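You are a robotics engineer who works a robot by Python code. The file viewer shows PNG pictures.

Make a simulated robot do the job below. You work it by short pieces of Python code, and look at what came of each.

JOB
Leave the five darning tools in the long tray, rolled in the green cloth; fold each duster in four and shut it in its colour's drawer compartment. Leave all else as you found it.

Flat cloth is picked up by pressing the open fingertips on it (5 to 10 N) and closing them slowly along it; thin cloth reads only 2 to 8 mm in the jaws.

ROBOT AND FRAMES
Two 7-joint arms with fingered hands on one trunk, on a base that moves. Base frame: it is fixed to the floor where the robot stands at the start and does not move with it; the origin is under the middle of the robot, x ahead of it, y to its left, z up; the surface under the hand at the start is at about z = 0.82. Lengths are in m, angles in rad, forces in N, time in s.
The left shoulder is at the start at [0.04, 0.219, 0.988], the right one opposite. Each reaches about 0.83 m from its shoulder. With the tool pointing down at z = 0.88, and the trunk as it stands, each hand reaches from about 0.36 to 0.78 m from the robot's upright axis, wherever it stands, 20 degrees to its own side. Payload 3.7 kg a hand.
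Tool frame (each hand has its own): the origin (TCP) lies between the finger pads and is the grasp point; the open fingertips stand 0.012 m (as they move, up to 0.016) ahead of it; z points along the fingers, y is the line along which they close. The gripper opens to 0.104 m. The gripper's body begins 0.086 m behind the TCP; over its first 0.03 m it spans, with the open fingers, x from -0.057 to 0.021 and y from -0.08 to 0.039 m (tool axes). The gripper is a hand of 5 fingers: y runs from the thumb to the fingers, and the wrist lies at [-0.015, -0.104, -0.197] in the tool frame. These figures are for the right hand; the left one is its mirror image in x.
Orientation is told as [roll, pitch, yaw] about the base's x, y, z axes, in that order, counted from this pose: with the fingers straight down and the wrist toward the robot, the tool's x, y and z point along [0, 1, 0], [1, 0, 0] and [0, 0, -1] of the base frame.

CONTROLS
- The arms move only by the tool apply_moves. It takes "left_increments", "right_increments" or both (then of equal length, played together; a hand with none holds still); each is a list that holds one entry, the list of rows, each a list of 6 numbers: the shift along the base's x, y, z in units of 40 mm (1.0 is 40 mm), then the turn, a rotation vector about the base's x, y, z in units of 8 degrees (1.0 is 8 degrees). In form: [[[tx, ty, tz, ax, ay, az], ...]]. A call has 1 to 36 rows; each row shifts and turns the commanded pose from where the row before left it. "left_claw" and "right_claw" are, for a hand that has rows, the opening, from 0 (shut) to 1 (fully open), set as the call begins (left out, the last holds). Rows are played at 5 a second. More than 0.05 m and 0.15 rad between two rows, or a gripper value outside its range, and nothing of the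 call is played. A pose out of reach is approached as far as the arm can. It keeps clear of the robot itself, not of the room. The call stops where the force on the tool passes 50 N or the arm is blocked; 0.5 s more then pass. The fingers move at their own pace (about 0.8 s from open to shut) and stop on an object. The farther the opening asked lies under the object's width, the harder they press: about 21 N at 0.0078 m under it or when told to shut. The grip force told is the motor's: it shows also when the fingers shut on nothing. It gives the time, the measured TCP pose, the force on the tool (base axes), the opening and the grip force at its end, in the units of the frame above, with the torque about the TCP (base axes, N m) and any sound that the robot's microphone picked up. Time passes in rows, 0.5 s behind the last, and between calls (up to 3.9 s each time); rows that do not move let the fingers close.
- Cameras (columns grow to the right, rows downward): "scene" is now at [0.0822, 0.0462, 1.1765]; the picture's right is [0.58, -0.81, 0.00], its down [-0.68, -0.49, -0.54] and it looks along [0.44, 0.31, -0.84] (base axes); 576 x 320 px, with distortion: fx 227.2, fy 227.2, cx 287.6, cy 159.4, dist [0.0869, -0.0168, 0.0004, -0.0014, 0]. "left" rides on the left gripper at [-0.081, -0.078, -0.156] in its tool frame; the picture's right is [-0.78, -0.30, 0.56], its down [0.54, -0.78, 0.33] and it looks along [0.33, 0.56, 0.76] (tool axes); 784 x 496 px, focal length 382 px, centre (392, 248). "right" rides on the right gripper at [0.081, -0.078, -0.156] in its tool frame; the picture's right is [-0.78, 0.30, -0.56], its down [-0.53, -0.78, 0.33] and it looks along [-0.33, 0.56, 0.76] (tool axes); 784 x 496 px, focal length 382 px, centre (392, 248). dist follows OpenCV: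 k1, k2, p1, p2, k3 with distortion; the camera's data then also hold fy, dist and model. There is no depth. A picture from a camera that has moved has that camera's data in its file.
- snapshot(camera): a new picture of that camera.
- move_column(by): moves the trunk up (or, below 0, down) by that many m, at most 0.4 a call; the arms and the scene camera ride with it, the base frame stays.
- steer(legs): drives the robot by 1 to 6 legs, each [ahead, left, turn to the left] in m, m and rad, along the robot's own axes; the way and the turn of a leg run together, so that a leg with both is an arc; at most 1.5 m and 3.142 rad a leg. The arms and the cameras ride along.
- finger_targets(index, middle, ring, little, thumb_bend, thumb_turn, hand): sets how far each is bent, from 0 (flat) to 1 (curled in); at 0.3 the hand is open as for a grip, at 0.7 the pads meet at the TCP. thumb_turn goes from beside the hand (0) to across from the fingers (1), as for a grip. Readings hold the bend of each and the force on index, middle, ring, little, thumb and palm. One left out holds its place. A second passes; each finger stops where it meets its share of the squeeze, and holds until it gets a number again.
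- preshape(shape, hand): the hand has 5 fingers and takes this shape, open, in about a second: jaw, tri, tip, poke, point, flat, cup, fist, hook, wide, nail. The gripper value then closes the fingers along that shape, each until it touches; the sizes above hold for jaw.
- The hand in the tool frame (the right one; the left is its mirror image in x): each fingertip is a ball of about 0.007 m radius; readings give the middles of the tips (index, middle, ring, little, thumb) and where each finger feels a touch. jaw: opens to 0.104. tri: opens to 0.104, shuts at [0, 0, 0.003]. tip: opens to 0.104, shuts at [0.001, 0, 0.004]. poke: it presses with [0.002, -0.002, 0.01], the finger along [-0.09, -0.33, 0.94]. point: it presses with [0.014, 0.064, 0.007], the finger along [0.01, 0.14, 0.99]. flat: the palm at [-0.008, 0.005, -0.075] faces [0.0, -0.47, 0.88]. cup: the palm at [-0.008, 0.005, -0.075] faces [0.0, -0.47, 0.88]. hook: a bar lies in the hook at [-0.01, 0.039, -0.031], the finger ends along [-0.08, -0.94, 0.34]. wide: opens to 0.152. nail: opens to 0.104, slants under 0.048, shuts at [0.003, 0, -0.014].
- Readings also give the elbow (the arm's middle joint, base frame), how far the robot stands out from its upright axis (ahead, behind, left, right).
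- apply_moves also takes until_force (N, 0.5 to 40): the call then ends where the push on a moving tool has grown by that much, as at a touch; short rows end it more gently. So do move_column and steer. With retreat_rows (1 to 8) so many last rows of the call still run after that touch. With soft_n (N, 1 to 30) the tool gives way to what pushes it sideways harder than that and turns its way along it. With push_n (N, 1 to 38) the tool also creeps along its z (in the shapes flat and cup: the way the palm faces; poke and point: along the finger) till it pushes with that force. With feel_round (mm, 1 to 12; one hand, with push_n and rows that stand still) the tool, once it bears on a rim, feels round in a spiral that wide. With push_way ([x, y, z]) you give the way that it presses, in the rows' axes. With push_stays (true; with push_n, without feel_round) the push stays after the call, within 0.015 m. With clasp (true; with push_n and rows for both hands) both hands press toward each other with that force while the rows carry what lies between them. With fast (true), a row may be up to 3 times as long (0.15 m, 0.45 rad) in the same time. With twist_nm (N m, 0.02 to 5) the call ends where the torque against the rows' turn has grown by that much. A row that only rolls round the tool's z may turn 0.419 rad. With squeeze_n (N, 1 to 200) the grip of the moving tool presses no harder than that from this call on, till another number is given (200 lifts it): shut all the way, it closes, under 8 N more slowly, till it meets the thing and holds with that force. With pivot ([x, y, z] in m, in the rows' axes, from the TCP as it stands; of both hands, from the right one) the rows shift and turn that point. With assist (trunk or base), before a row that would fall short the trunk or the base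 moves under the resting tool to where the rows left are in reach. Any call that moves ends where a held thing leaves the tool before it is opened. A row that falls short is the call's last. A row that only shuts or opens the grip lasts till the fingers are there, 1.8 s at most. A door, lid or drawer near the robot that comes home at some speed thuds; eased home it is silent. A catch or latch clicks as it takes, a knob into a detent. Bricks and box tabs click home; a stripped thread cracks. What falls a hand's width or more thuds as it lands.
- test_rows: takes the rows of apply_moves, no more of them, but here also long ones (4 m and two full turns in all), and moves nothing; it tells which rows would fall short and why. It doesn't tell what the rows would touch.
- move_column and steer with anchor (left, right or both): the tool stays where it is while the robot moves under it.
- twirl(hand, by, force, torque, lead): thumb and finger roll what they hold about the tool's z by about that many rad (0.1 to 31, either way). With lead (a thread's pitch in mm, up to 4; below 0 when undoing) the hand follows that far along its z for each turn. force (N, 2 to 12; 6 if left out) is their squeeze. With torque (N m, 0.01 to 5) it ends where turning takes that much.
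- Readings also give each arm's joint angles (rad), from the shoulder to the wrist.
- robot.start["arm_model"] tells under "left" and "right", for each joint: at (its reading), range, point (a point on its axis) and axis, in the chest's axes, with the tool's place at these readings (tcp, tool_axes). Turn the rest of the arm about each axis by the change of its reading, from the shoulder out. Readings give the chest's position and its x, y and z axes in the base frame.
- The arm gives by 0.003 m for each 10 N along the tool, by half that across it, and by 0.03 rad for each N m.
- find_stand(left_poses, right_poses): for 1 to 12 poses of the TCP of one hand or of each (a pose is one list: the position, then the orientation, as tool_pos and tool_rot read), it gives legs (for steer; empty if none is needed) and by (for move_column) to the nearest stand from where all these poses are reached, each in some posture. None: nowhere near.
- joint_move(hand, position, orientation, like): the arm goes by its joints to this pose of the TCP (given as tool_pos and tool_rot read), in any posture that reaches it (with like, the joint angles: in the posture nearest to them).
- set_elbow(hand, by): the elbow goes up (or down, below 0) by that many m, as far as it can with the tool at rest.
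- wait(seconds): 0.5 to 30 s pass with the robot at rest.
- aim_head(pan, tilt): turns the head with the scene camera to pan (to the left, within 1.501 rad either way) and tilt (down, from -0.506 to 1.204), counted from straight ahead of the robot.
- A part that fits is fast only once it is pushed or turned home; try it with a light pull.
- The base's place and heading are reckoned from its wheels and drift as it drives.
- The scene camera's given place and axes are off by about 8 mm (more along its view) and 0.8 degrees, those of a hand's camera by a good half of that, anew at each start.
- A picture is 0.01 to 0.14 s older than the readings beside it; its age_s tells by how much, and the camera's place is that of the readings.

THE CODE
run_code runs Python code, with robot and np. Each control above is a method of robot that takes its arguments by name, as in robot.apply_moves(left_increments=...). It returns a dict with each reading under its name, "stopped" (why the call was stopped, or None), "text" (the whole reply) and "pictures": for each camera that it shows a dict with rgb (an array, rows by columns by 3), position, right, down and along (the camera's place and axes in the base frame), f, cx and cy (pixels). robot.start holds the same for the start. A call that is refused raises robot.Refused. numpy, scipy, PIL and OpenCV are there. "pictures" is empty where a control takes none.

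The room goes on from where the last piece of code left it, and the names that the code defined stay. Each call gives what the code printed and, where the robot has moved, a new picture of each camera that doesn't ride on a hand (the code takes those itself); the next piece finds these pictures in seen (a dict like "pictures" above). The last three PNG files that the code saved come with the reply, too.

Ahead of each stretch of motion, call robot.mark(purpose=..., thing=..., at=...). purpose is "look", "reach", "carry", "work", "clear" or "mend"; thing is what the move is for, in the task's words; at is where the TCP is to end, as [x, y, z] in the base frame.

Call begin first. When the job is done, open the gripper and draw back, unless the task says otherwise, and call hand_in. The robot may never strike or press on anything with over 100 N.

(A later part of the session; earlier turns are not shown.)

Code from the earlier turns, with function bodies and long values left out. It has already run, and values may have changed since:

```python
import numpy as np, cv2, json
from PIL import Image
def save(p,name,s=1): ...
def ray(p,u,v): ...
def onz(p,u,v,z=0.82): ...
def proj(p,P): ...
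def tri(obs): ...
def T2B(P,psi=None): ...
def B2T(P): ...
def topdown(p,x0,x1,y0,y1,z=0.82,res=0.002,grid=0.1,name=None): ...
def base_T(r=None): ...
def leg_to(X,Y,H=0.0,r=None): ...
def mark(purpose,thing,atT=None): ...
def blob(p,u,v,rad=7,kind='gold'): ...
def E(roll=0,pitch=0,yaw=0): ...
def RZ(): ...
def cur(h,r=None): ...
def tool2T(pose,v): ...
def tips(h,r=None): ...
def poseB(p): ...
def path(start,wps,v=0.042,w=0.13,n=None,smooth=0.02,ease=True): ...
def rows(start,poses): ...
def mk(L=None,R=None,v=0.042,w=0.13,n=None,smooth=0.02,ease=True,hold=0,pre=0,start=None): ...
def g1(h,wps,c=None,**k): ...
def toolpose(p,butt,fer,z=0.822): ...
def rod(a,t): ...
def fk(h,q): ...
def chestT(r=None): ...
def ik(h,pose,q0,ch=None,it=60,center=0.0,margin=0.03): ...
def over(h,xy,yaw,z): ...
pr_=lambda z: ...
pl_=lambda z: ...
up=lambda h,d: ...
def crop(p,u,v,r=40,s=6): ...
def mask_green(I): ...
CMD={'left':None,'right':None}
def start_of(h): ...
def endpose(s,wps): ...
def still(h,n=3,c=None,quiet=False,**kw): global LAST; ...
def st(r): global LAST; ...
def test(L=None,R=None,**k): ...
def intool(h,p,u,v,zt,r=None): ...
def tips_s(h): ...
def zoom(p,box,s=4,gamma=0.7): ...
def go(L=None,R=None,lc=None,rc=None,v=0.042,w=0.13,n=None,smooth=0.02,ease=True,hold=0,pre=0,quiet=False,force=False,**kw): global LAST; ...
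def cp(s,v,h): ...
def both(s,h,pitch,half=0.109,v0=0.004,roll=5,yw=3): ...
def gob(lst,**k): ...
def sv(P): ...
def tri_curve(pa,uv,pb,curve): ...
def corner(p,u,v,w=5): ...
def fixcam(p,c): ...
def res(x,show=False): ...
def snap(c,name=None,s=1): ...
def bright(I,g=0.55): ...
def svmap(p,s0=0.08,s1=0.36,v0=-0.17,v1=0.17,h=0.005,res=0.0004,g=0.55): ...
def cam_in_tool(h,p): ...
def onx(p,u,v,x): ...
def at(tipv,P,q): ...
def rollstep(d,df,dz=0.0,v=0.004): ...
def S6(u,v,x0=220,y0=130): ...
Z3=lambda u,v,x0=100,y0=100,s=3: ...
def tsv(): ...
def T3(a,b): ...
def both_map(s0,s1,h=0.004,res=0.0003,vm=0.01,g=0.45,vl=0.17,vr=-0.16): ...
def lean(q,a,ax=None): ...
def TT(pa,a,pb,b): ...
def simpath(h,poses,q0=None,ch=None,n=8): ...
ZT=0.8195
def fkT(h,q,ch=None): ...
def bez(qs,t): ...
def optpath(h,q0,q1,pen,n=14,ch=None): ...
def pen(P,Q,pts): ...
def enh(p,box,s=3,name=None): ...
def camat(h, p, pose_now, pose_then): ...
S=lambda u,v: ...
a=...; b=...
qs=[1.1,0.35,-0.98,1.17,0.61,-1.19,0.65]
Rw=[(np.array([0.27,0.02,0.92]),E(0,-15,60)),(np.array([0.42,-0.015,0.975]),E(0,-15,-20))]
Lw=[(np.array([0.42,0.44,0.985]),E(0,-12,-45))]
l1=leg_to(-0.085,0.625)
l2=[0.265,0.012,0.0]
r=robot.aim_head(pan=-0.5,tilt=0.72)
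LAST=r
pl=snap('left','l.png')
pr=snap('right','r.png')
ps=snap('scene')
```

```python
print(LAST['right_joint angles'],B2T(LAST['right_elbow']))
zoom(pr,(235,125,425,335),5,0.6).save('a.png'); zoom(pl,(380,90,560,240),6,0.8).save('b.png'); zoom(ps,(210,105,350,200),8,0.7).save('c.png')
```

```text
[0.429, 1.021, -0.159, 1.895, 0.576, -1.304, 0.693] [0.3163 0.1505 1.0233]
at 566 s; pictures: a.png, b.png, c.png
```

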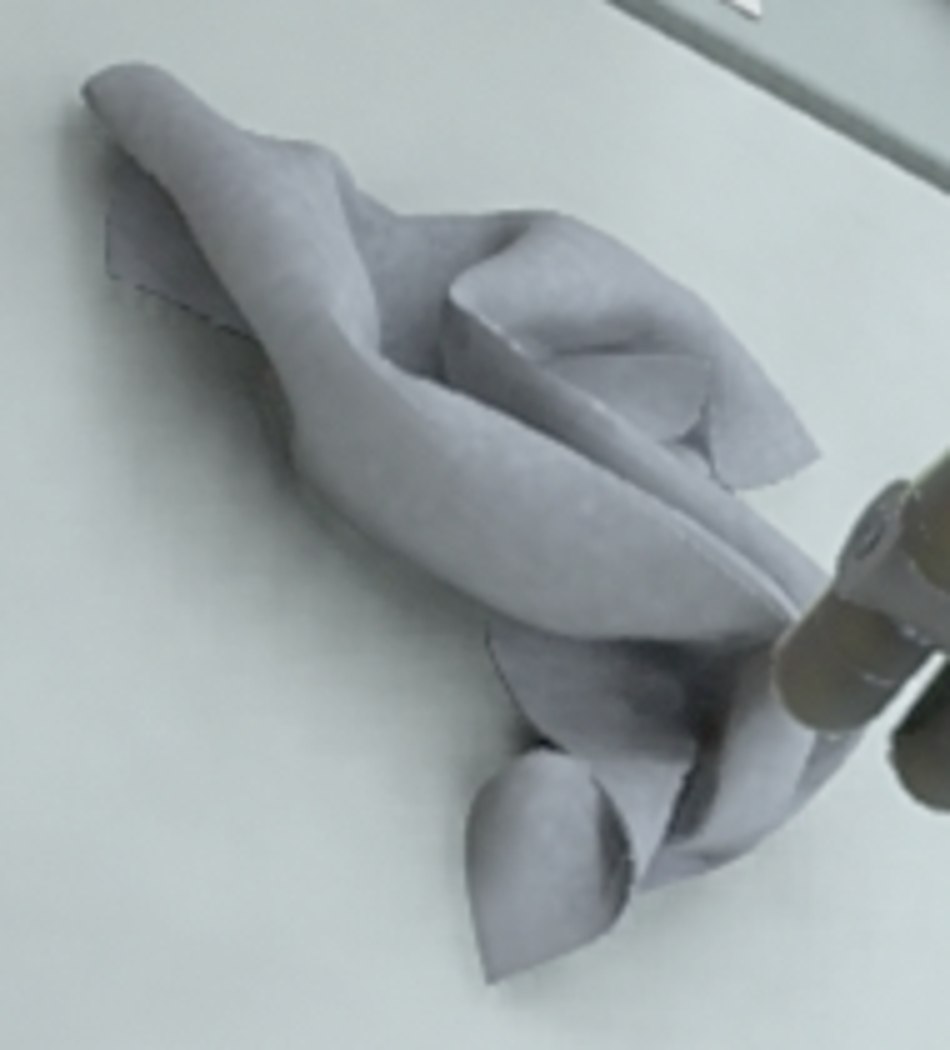

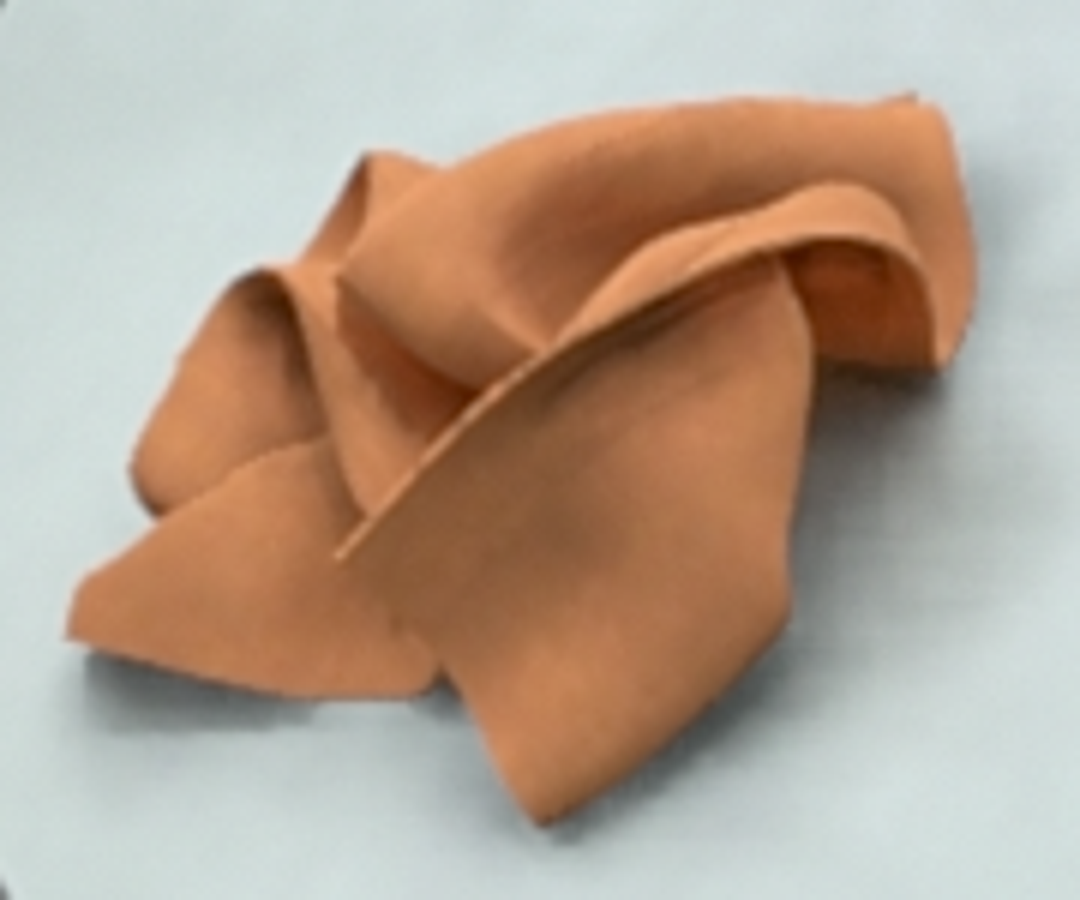

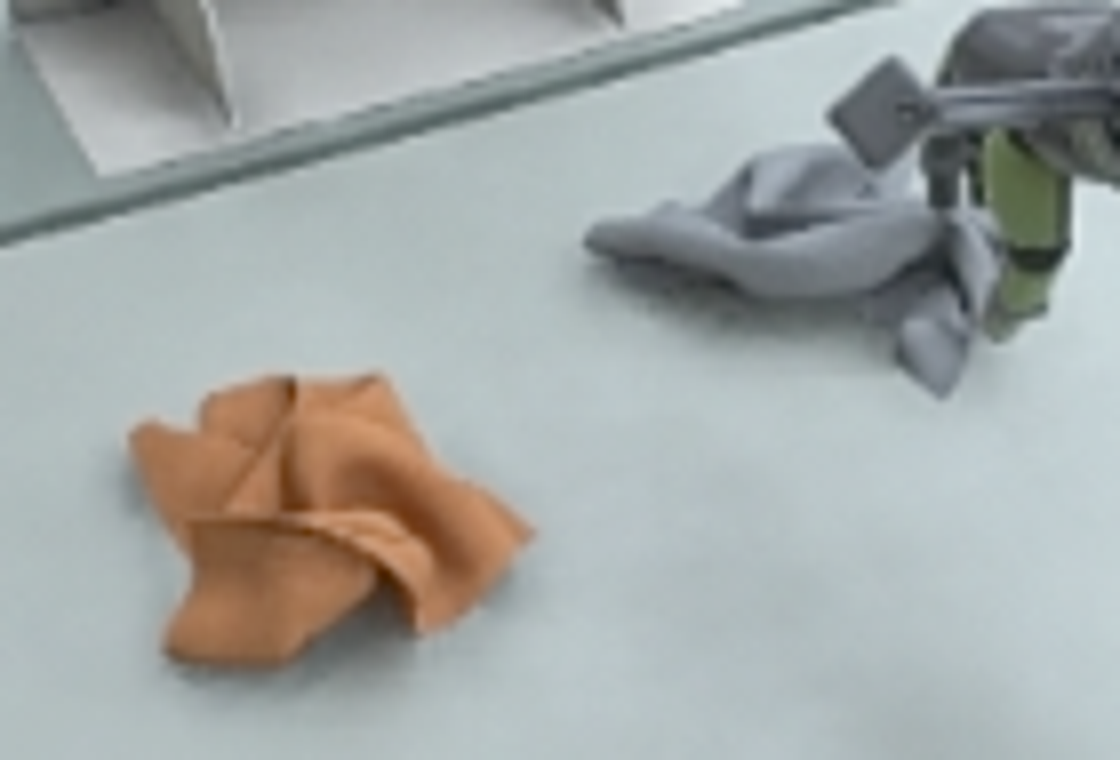

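```python
SL=lambda u,v:(380+u/6-0.42,90+v/6-0.42); SS=lambda u,v:(210+u/8-0.44,105+v/8-0.44); SR=lambda u,v:(235+u/5-0.4,125+v/5-0.4)
print('A',TT(pl,SL(340,558),ps,SS(190,522)))
print('edge touch',TT(pl,SL(940,370),ps,SS(418,634)))
print('B',TT(pl,SL(915,95),ps,SS(537,535)), TT(pl,SL(915,95),pr,(53,248)))
print('AD bottom',TT(pl,SL(540,825),ps,SS(166,655)))
print('far-left tip',TT(pl,SL(68,638),ps,SS(130,435)))
cur_s=[SS(190,522),SS(260,520),SS(320,532),SS(380,565),SS(410,595),SS(418,634)]
for uv in[(400,492),(480,410),(600,325),(700,272),(830,237),(920,280)]: print(uv,np.round(tri_curve(pl,SL(*uv),ps,cur_s)[0],3))
cur_s=[SS(190,522),SS(195,570),SS(185,610),SS(166,655)]
for uv in[(400,615),(445,675),(490,750)]: print('AD',uv,tri_curve(pl,SL(*uv),ps,cur_s))
print('G1',TT(pr,SR(490,983),ps,SS(942,400)),np.round(B2T(onz(pr,*SR(490,983),0.822)),4))
print('G hump',TT(pr,SR(545,750),ps,SS(935,295)))
print('G left',TT(pr,SR(83,93),pl,(446,57)),TT(pr,SR(83,93),ps,SS(585,242)))
```

```text
A (array([0.8522, 0.4893, 0.8599]), np.float64(0.0021))
edge touch (array([0.7811, 0.4212, 0.8213]), np.float64(0.0002))
B (array([0.8117, 0.3511, 0.8188]), np.float64(0.0006)) (array([0.8117, 0.3496, 0.8166]), np.float64(0.0007))
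AD bottom (array([0.8243, 0.5148, 0.817 ]), np.float64(0.0001))
far-left tip (array([0.9468, 0.4901, 0.8337]), np.float64(0.0012))
(400, 492) [0.821 0.495 0.886]
(480, 410) [0.813 0.479 0.886]
(600, 325) [0.806 0.456 0.877]
(700, 272) [0.792 0.445 0.876]
(830, 237) [0.778 0.433 0.868]
(920, 280) [0.773 0.425 0.848]
AD (400, 615) (array([0.8492, 0.4908, 0.8462]), 0.0)
AD (445, 675) (array([0.8467, 0.4937, 0.8316]), 0.0)
AD (490, 750) (array([0.839 , 0.5024, 0.8206]), 0.0)
G1 (array([0.7848, 0.153 , 0.8383]), np.float64(0.0017)) [0.7935 0.141  0.822 ]
G hump (array([0.776 , 0.1832, 0.9147]), np.float64(0.0059))
G left (array([0.9826, 0.2356, 0.8308]), np.float64(0.0036)) (array([0.9897, 0.2335, 0.8238]), np.float64(0.0025))
at 566 s; pictures: none, as the robot has not moved
```

```python
ch0=chestT(); print(ch0)
for dz in(0,-0.06,-0.12):
    ch=ch0+[0,0,dz,0]; out=[]
    for P,qq in[([0.845,0.482,0.852],E(0,-10,-49)),([0.845,0.482,0.852],E(0,-20,-49)),([0.845,0.482,0.852],E(0,-30,-49)),([0.845,0.482,0.852],E(0,-20,-40))]:
        q,e,pts=ik('left',(np.array(P),qq),LAST['left_joint angles'],ch,it=80); out.append('%.3f/%.2f'%(e,q[3]))
    for P,qq in[([0.83,0.125,0.836],E(0,-2,-20)),([0.83,0.125,0.836],E(0,-10,-20))]:
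        q,e,pts=ik('right',(np.array(P),qq),LAST['right_joint angles'],ch,it=80); out.append('%.3f/%.2f'%(e,q[3]))
    print(dz,out)
print(robot.test_rows(**mk([(np.array([0.845,0.482,0.852]),E(0,-20,-49))],[(np.array([0.83,0.125,0.836]),E(0,-2,-20))],0.04,0.13,None,0.02,True,0,0))['text'])
```

```text
[0.1883 0.6351 1.1683 0.003 ]
0 ['0.006/0.13', '0.000/0.58', '0.000/0.72', '0.000/0.72', '0.000/0.81', '0.000/0.99']
-0.06 ['0.000/0.46', '0.000/0.76', '0.000/0.89', '0.000/0.86', '0.000/0.92', '0.000/1.09']
-0.12 ['0.000/0.55', '0.000/0.84', '0.000/0.99', '0.000/0.93', '0.000/0.96', '0.000/1.14']
every row is in reach
left fingertips at the last pose, as now bent (base frame): [[0.602, 0.764, 0.856], [0.61, 0.779, 0.856], [0.616, 0.795, 0.86], [0.619, 0.809, 0.872], [0.552, 0.794, 0.836]]
right fingertips at the last pose, as now bent (base frame): [[0.736, 0.46, 0.834], [0.737, 0.443, 0.834], [0.739, 0.427, 0.838], [0.742, 0.413, 0.85], [0.676, 0.45, 0.833]]
at 566 s; pictures: scene
```

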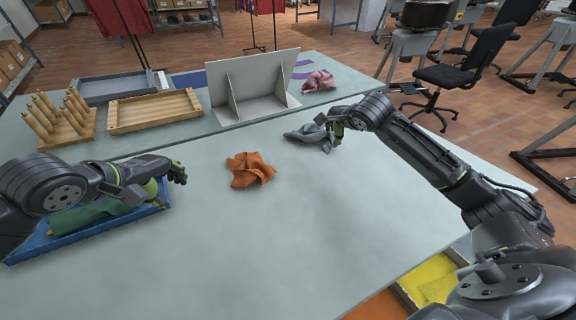

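```python
pl0,pr0=pl,pr
mark('reach','orange and grey dusters',[0.83,0.125,0.836])
go(L=[(np.array([0.828,0.498,0.915]),E(0,-18,-46))],R=[(np.array([0.812,0.128,0.905]),E(0,-6,-20))],lc=0.36,rc=0.45,hold=1)
pl=snap('left','l.png'); pr=snap('right','r.png'); ps=snap('scene')
```

```text
t=568.3 stop=None
 l T[0.8278 0.4954 0.9127] e[  0.2 -17.9 -46.1] F[-0.4 -0.4  0.4] w=0.0382 g=0.1 ff=[0.0, 0.0, 0.0, 0.0, 0.1, 0.0]
 r T[0.8118 0.1288 0.9063] e[  0.1  -5.7 -19.9] F[-0.8 -0.5  0.2] w=0.0462 g=0.0 ff=[0.0, 0.1, 0.0, 0.0, 0.0, 0.1]
at 568 s; pictures: scene, l.png, r.png
```

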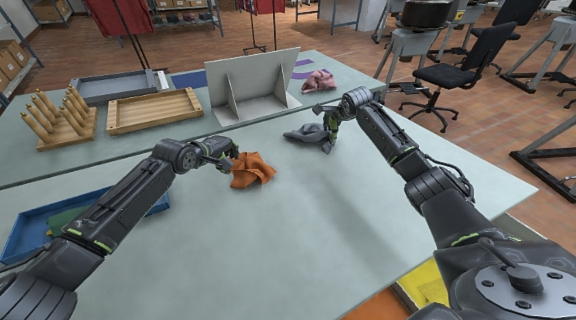

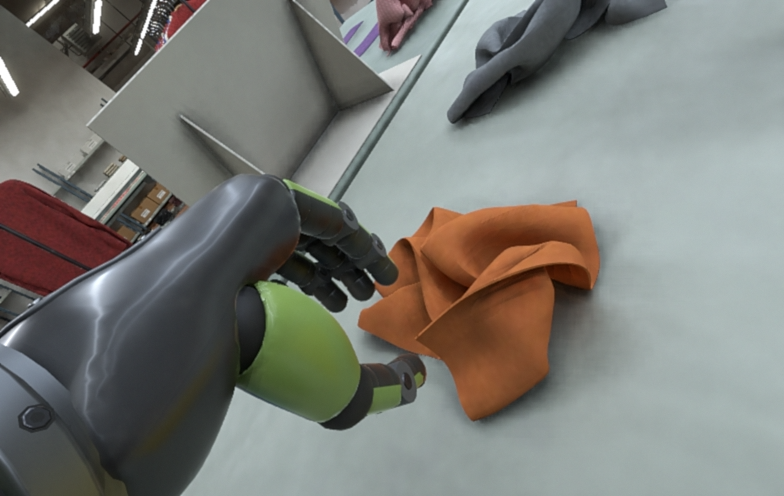

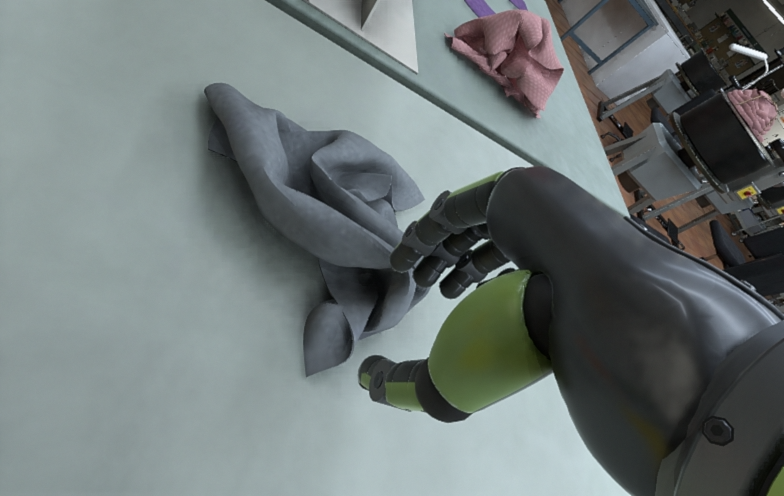

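```python
print('A',TT(pl0,SL(340,558),pl,(416.5,338)), TT(pl,(416.5,338),ps,SS(190,522)))
cur1=[(416.5,338),(440,316),(470,296),(500,280),(530,269),(560,263),(580,264),(589,275),(591,290)]
for uv in[(400,492),(480,410),(600,325),(700,272),(830,237),(920,280),(940,370)]:
    P,e=tri_curve(pl0,SL(*uv),pl,cur1); print(uv,np.round(P,3),e)
cur1=[(416.5,338),(430,351),(443,362),(455,380),(462,402),(473,420)]
for uv in[(400,615),(445,675),(490,750),(540,825)]:
    P,e=tri_curve(pl0,SL(*uv),pl,cur1); print('AD',uv,np.round(P,3),e)
print('G1',TT(pr,(306,377),pl,(667,6)),TT(pr,(306,377),pr0,SR(490,983)))
print('hump',TT(pr,(329,302),pr0,SR(545,750)),'rim',TT(pr,(354,347),pr0,SR(635,880)))
zoom(pr,(280,240,440,390),6,0.6).save('a.png'); zoom(pl,(520,0,690,100),6,0.6).save('b.png'); zoom(pl,(350,190,610,430),4,0.8).save('c.png')
```

```text
A (array([0.8509, 0.4911, 0.8639]), np.float64(0.0)) (array([0.912 , 0.4778, 0.8013]), np.float64(0.0002))
(400, 492) [0.84  0.48  0.868] 0.0
(480, 410) [0.824 0.47  0.875] 0.0001
(600, 325) [0.808 0.454 0.875] 0.0
(700, 272) [0.794 0.443 0.873] 0.0
(830, 237) [0.781 0.429 0.864] 0.0
(920, 280) [0.776 0.421 0.844] 0.0
(940, 370) [0.816 0.376 0.769] 0.0
AD (400, 615) [0.844 0.494 0.852] 0.0
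AD (445, 675) [0.842 0.497 0.837] 0.0
AD (490, 750) [0.831 0.508 0.83 ] 0.0
AD (540, 825) [0.821 0.517 0.822] 0.0002
G1 (array([0.7949, 0.1388, 0.8197]), np.float64(0.0018)) (array([0.7929, 0.1406, 0.8226]), np.float64(0.0008))
hump (array([0.8386, 0.1336, 0.8356]), np.float64(0.0008)) rim (array([0.8093, 0.119 , 0.8424]), np.float64(0.0013))
at 568 s; pictures: a.png, b.png, c.png
```

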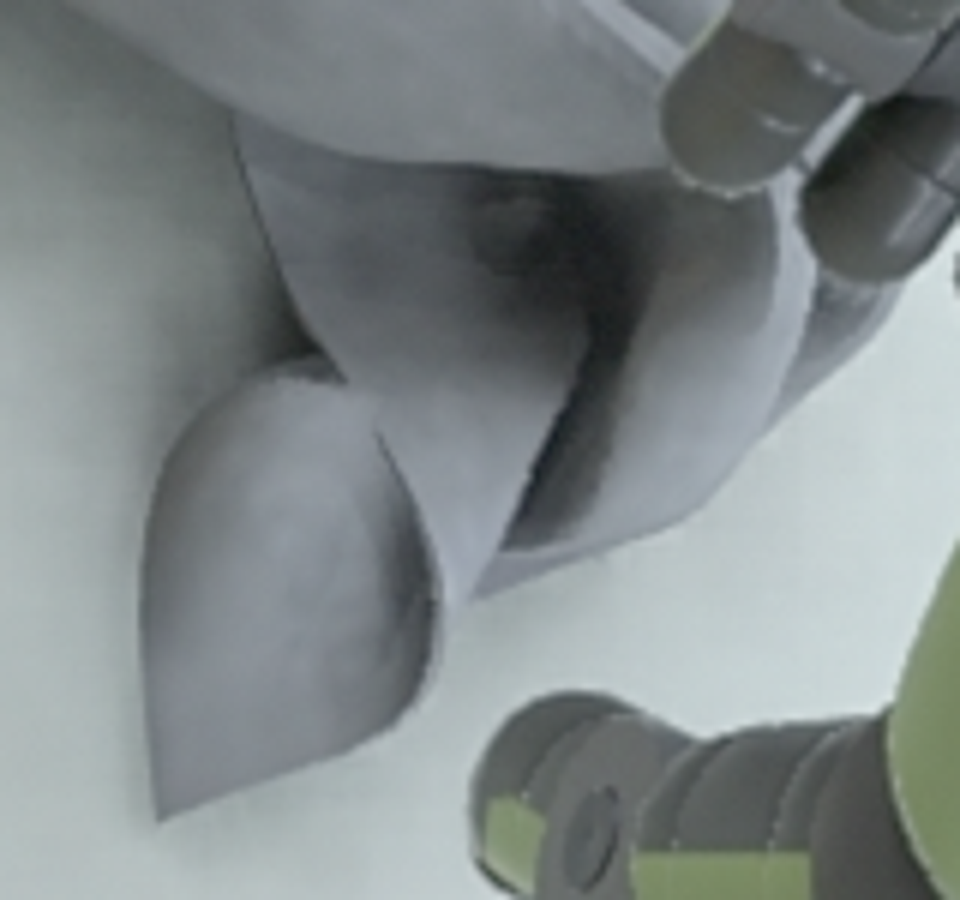

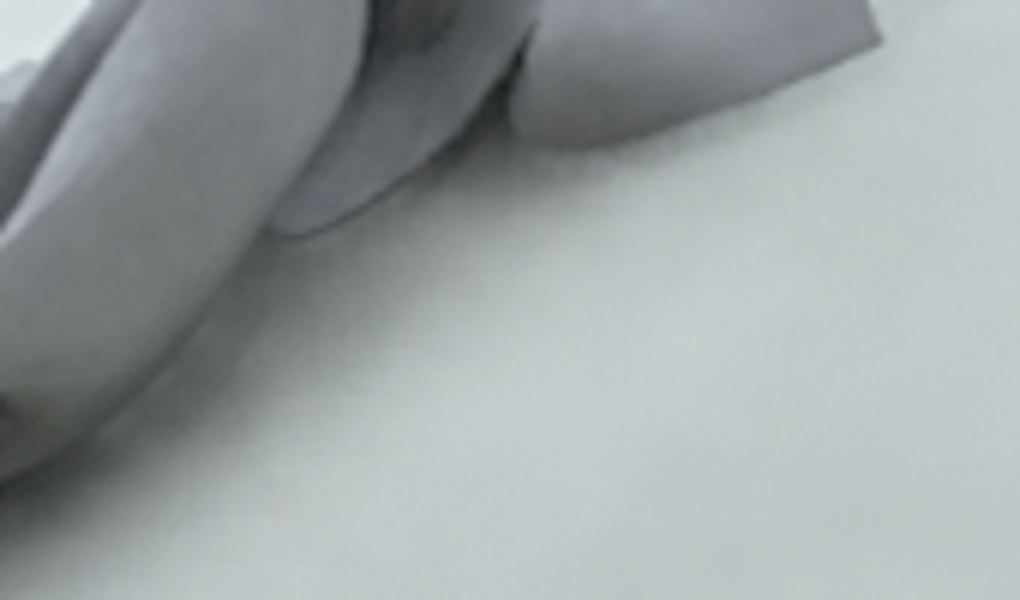

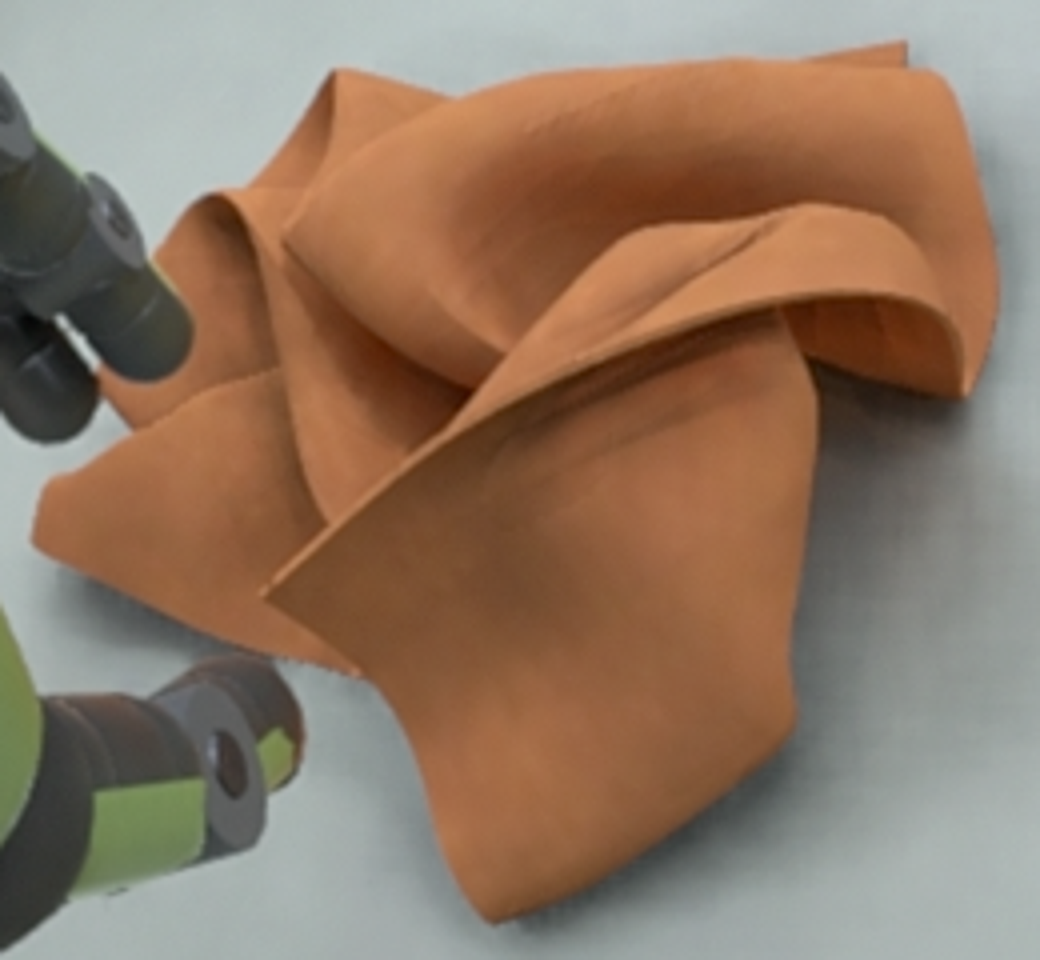

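```python
CMD['left']=CMD['right']=None
qA=E(0,-16,-50); qG=E(0,-6,-55)
go(L=[(np.array([0.8335,0.488,0.885]),qA),(np.array([0.834,0.487,0.8545]),qA)],R=[(np.array([0.822,0.123,0.875]),qG),(np.array([0.823,0.1225,ZT+0.019]),qG)],lc=0.29,rc=0.34,v=0.016,w=0.14,smooth=0.01,hold=1)
pl=snap('left'); pr=snap('right')
a=zoom(pl,(300,180,560,440),3,0.8); b=zoom(pr,(250,180,510,440),3,0.6)
Image.fromarray(np.hstack([np.array(a),np.array(b)])).save('a.png')
```

```text
t=571.4 stop=None
 l T[0.8328 0.4872 0.8529] e[ -0.5 -16.2 -49.4] F[-0.1  0.5  0.5] w=0.0301 g=0.1 ff=[0.0, 0.0, 0.0, 0.0, 0.0, 0.0]
 r T[0.8206 0.1244 0.8384] e[ -0.1  -6.2 -54.8] F[0.3 0.3 1.4] w=0.0365 g=0.2 ff=[0.1, 0.0, 0.1, 0.0, 0.1, 0.1]
at 572 s; pictures: scene, a.png
```

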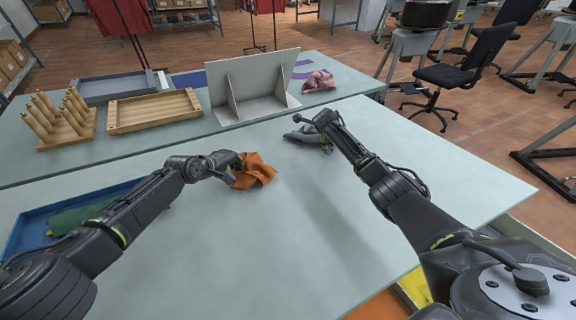

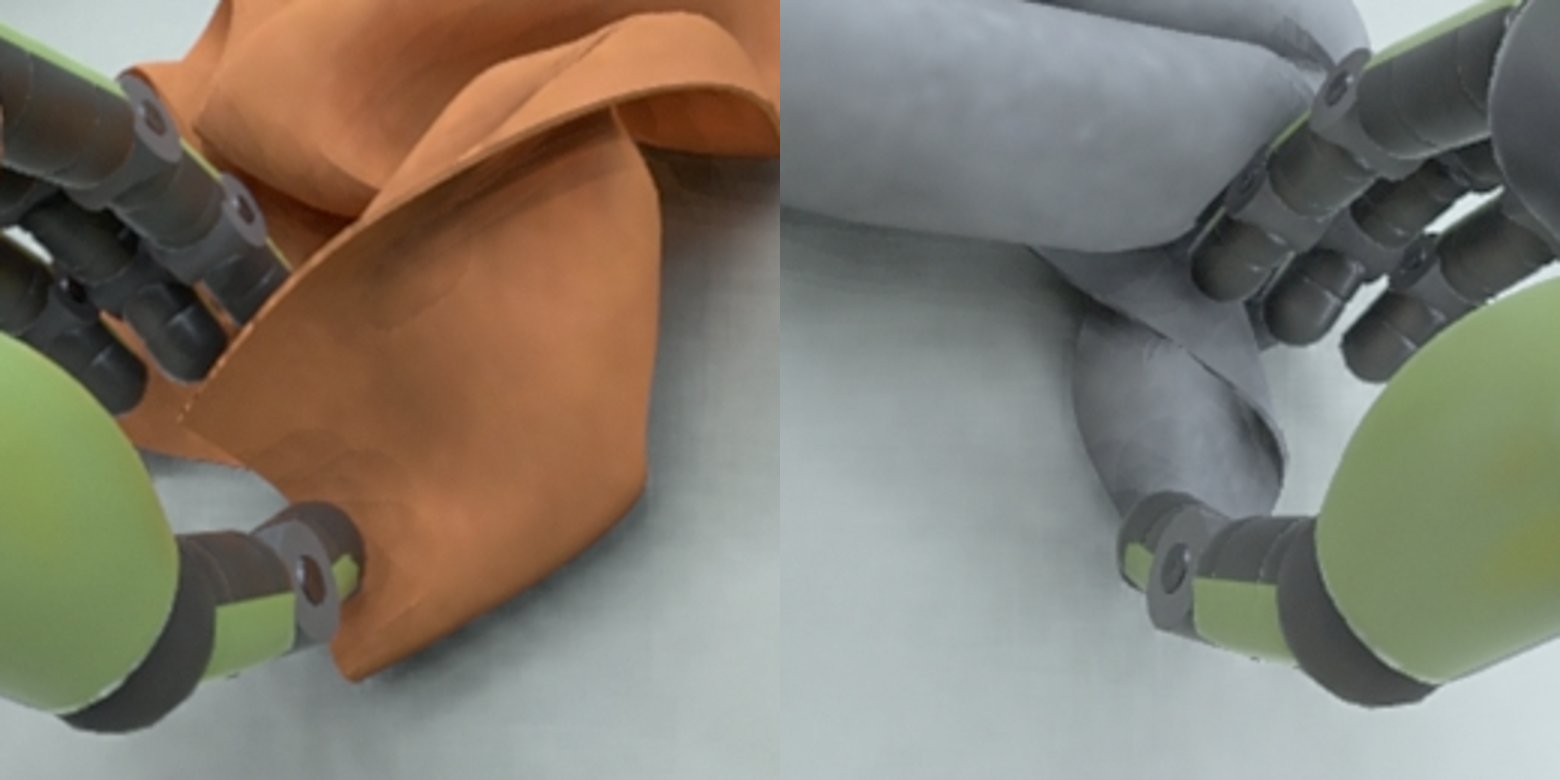

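```python
still('both',6,c=0,squeeze_n=7.6,quiet=True)
a=cur('left'); b=cur('right')
mark('carry','orange and grey dusters',[0.35,0.2,0.86])
go(L=[(a[0]+[-0.025,0.02,0.06],a[1])],R=[(b[0]+[-0.04,0.012,0.035],E(0,-10,-50))],v=0.018,hold=1)
pl=snap('left','l.png'); pr=snap('right','r.png')
```

```text
t=575.4 stop=None
 l T[0.8069 0.5085 0.9125] e[ -0.7 -16.4 -49.3] F[-0.1  0.3 -0.1] w=0.0002 g=7.7 ff=[0.1, 0.0, 0.0, 0.0, 0.0, 0.0]
 r T[0.7795 0.1363 0.8728] e[ -0.1  -9.9 -50.3] F[0.4 0.2 0.3] w=0.0000 g=8.0 ff=[0.1, 0.0, 0.0, 0.0, 0.0, 0.0]
at 576 s; pictures: scene, l.png, r.png
```

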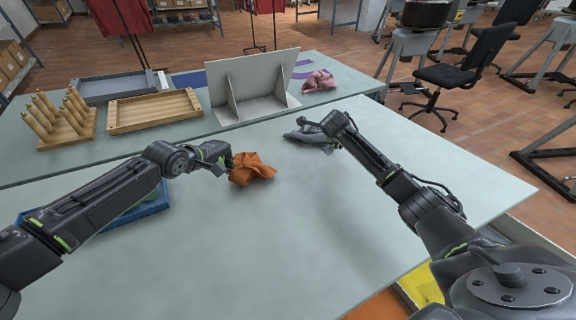

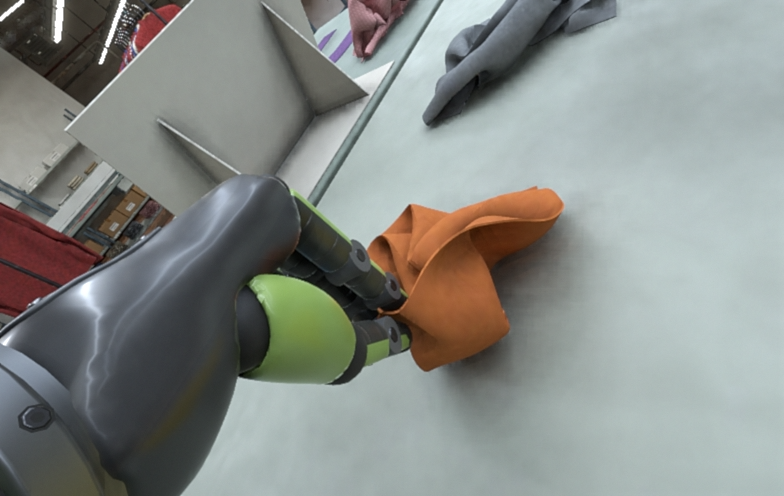

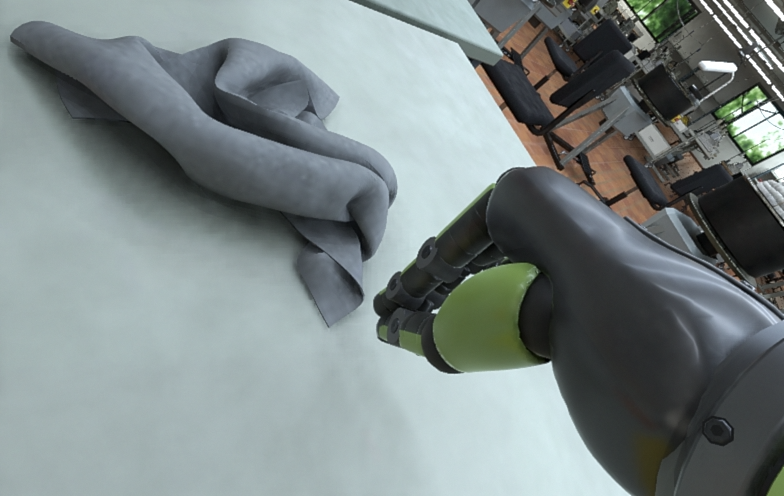

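```python
zoom(pr,(260,150,420,340),5,0.6).save('a.png'); zoom(pl,(490,0,650,100),6,0.6).save('b.png')
print('G1',TT(pr,(329,326),pl,(616,17)))
topdown(pr,0.76,1.04,0.02,0.28,0.826,0.0003,0.02,'c.png')
```

```text
G1 (array([0.7933, 0.1421, 0.82  ]), np.float64(0.0018))
at 576 s; pictures: a.png, b.png, c.png
```

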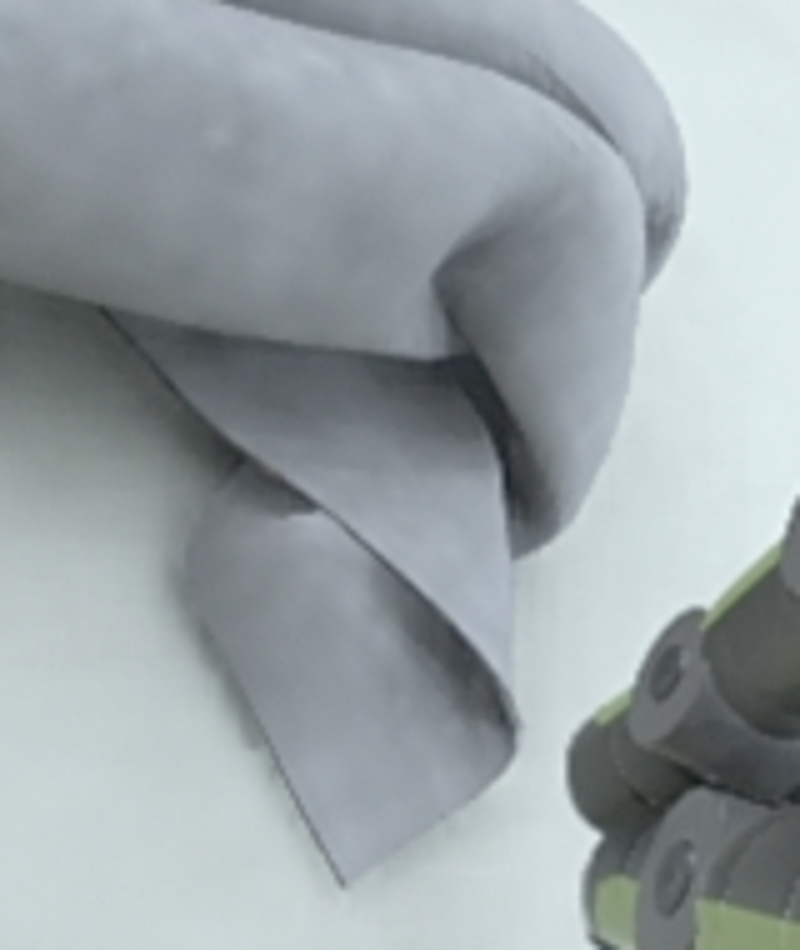

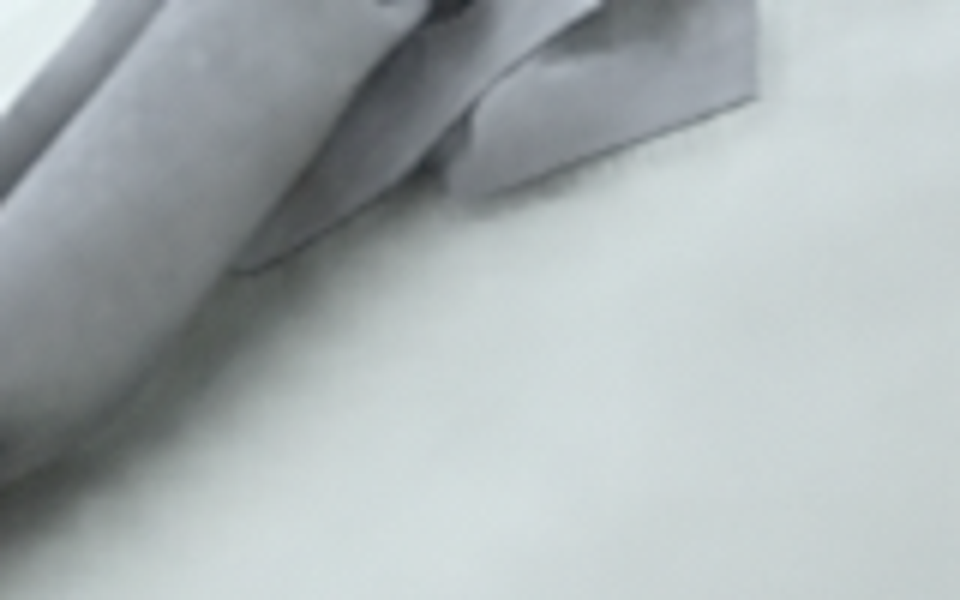

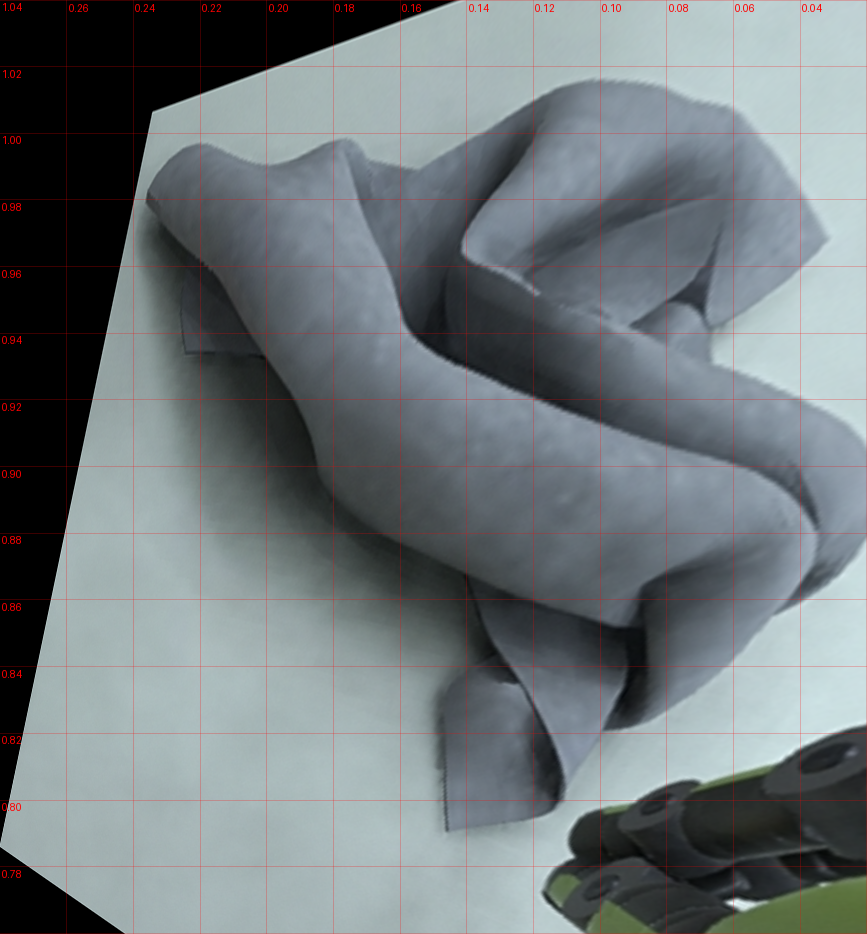

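```python
CMD['right']=None
qG=E(0,-1,-42)
mark('mend','grey duster',[0.826,0.12,0.835])
go(R=[(np.array([0.815,0.123,0.868]),qG),(np.array([0.826,0.120,ZT+0.02]),qG)],rc=0.34,v=0.018,smooth=0.012,quiet=True)
still('right',6,push_n=7)
pr=snap('right','a.png')
still('right',10,c=0,push_n=6,squeeze_n=7.6)
b=cur('right')
go(R=[(b[0]+[-0.04,0.012,0.035],E(0,-10,-42))],v=0.018,hold=1)
pr=snap('right','r.png')
```

```text
t=579.5 stop=None
 l T[0.8062 0.5079 0.9136] e[ -0.7 -16.4 -49.3] F[-0.1  0.2  0. ] w=0.0002 g=7.7 ff=[0.1, 0.0, 0.0, 0.0, 0.1, 0.0]
 r T[0.827  0.1209 0.8356] e[  0.2  -1.8 -41.9] F[-0.1 -0.4  4.7] w=0.0320 g=0.0 ff=[0.1, 0.0, 0.0, 0.0, 0.1, 0.1]
t=581.9 stop=None
 l T[0.8064 0.5078 0.9136] e[ -0.7 -16.4 -49.3] F[ 0.  -0.1  0.1] w=0.0002 g=7.6 ff=[0.0, 0.0, 0.0, 0.0, 0.1, 0.0]
 r T[0.8264 0.1201 0.8357] e[  0.1  -1.4 -41.8] F[ 0.6 -0.8  6.3] w=0.0000 g=7.6 ff=[0.1, 0.0, 0.1, 0.0, 0.1, 0.0]
t=583.6 stop=None
 l T[0.8065 0.5081 0.9121] e[ -0.7 -16.4 -49.3] F[-0.2 -0.6  0.4] w=0.0002 g=7.0 ff=[0.1, 0.1, 0.0, 0.0, 0.0, 0.0]
 r T[0.785  0.1329 0.8683] e[  0.2  -9.7 -41.8] F[-0.6 -0.6  0.9] w=0.0000 g=7.9 ff=[0.1, 0.1, 0.0, 0.0, 0.0, 0.0]
at 584 s; pictures: scene, a.png, r.png
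```

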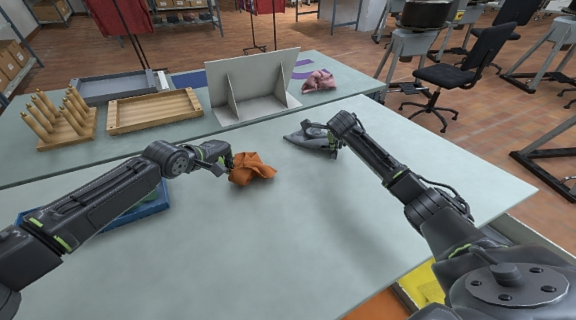

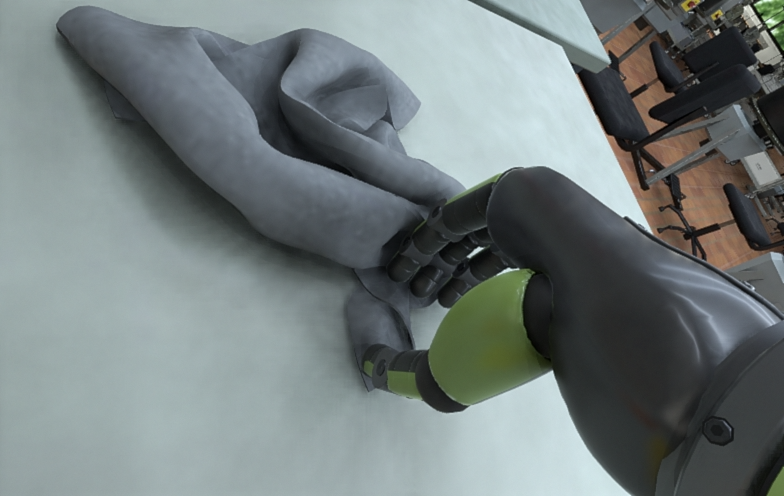

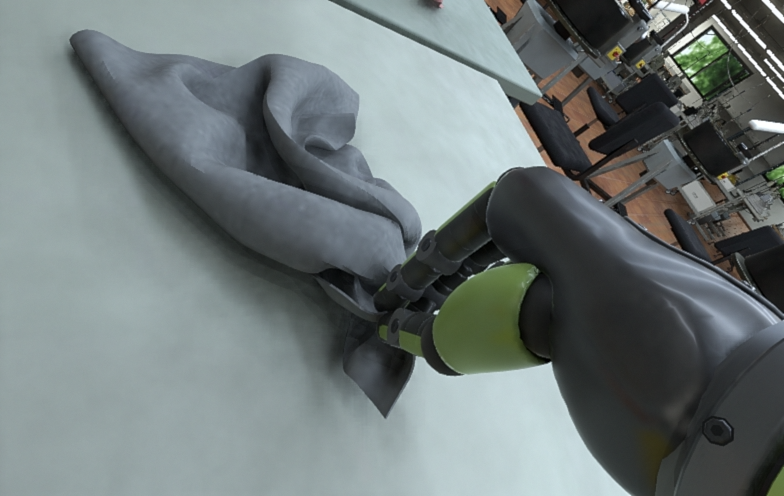

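```python
mark('carry','orange and grey dusters',[0.49,0.133,0.868])
r=robot.steer(legs=[leg_to(-0.11,0.628)]); st(r); CMD['left']=CMD['right']=None
r=robot.aim_head(pan=-0.15,tilt=0.7); LAST=r
print(base_T())
pl=snap('left','l.png'); pr=snap('right','r.png'); ps=snap('scene')
topdown(ps,0.0,0.9,-0.1,1.0,0.82,0.0015,0.1,'a.png')
```

```text
t=586.2 stop=None
 l T[0.5067 0.4994 0.9129] e[ -0.7 -16.4 -49.3] F[ 0.1 -0.3  0.2] w=0.0002 g=7.3 ff=[0.0, 0.1, 0.0, 0.0, 0.1, 0.1]
 r T[0.4842 0.1249 0.8673] e[  0.2  -9.7 -41.8] F[ 0.2 -0.2  1.2] w=0.0000 g=7.9 ff=[0.0, 0.1, 0.0, 0.1, 0.0, 0.0]
[-0.1166  0.6288  0.002 ]
at 588 s; pictures: scene, l.png, r.png, a.png
```

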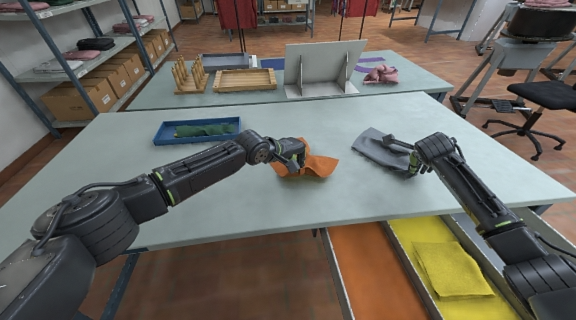

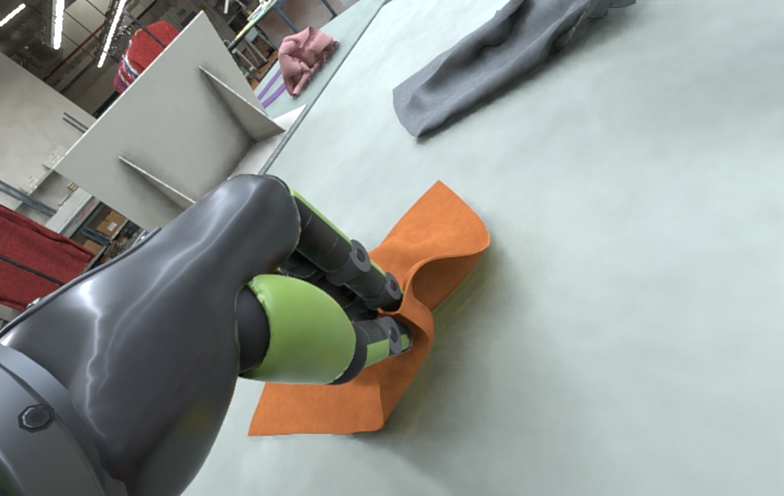

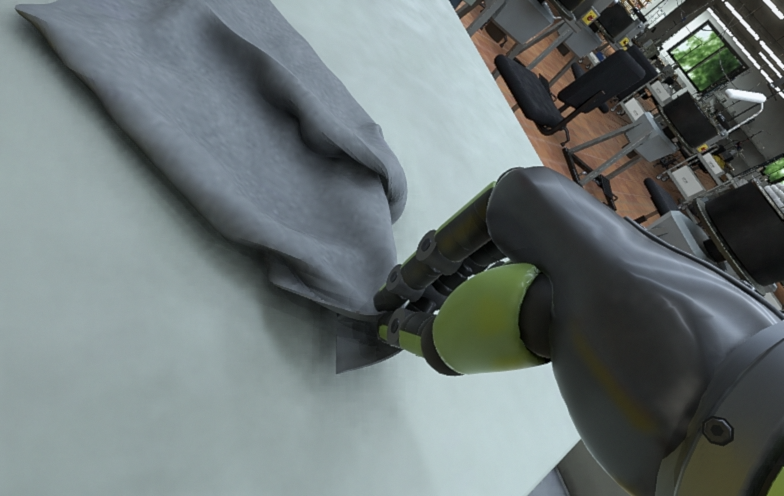

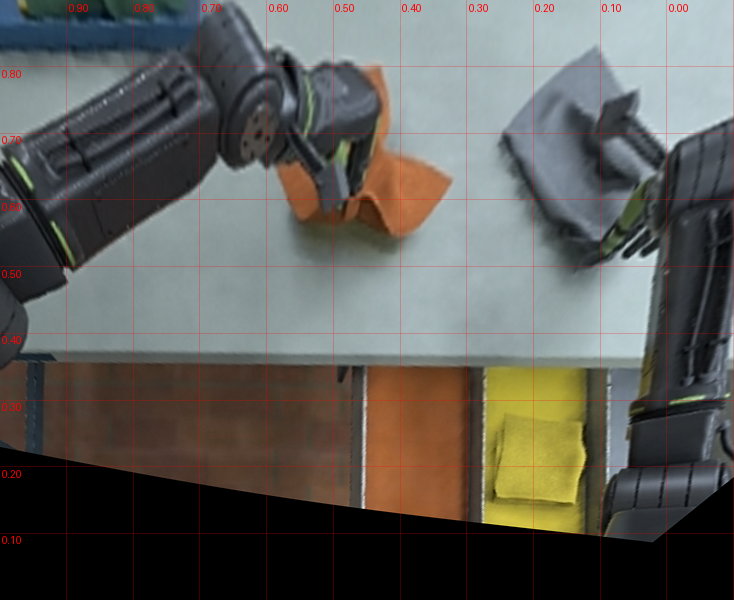

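```python
mark('carry','grey duster',[0.38,0.2,0.84])
go(R=[(np.array([0.42,0.17,0.885]),E(0,-10,-30)),(np.array([0.345,0.20,0.885]),E(0,-8,-20))],v=0.03,hold=1)
pl=snap('left','l.png'); pr=snap('right','r.png'); ps=snap('scene'); zoom(ps,(340,120,470,240),7,0.6).save('a.png')
```

```text
t=589.5 stop=None
 l T[0.5065 0.4995 0.9127] e[ -0.9 -16.4 -49.3] F[ 0.2  1.4 -0.1] w=0.0002 g=7.6 ff=[0.0, 0.0, 0.1, 0.1, 0.1, 0.1]
 r T[0.3457 0.201  0.8844] e[  0.2  -8.3 -19.9] F[0.6 0.4 0.4] w=0.0000 g=7.3 ff=[0.0, 0.0, 0.1, 0.1, 0.0, 0.0]
at 590 s; pictures: scene, l.png, r.png, a.png
```

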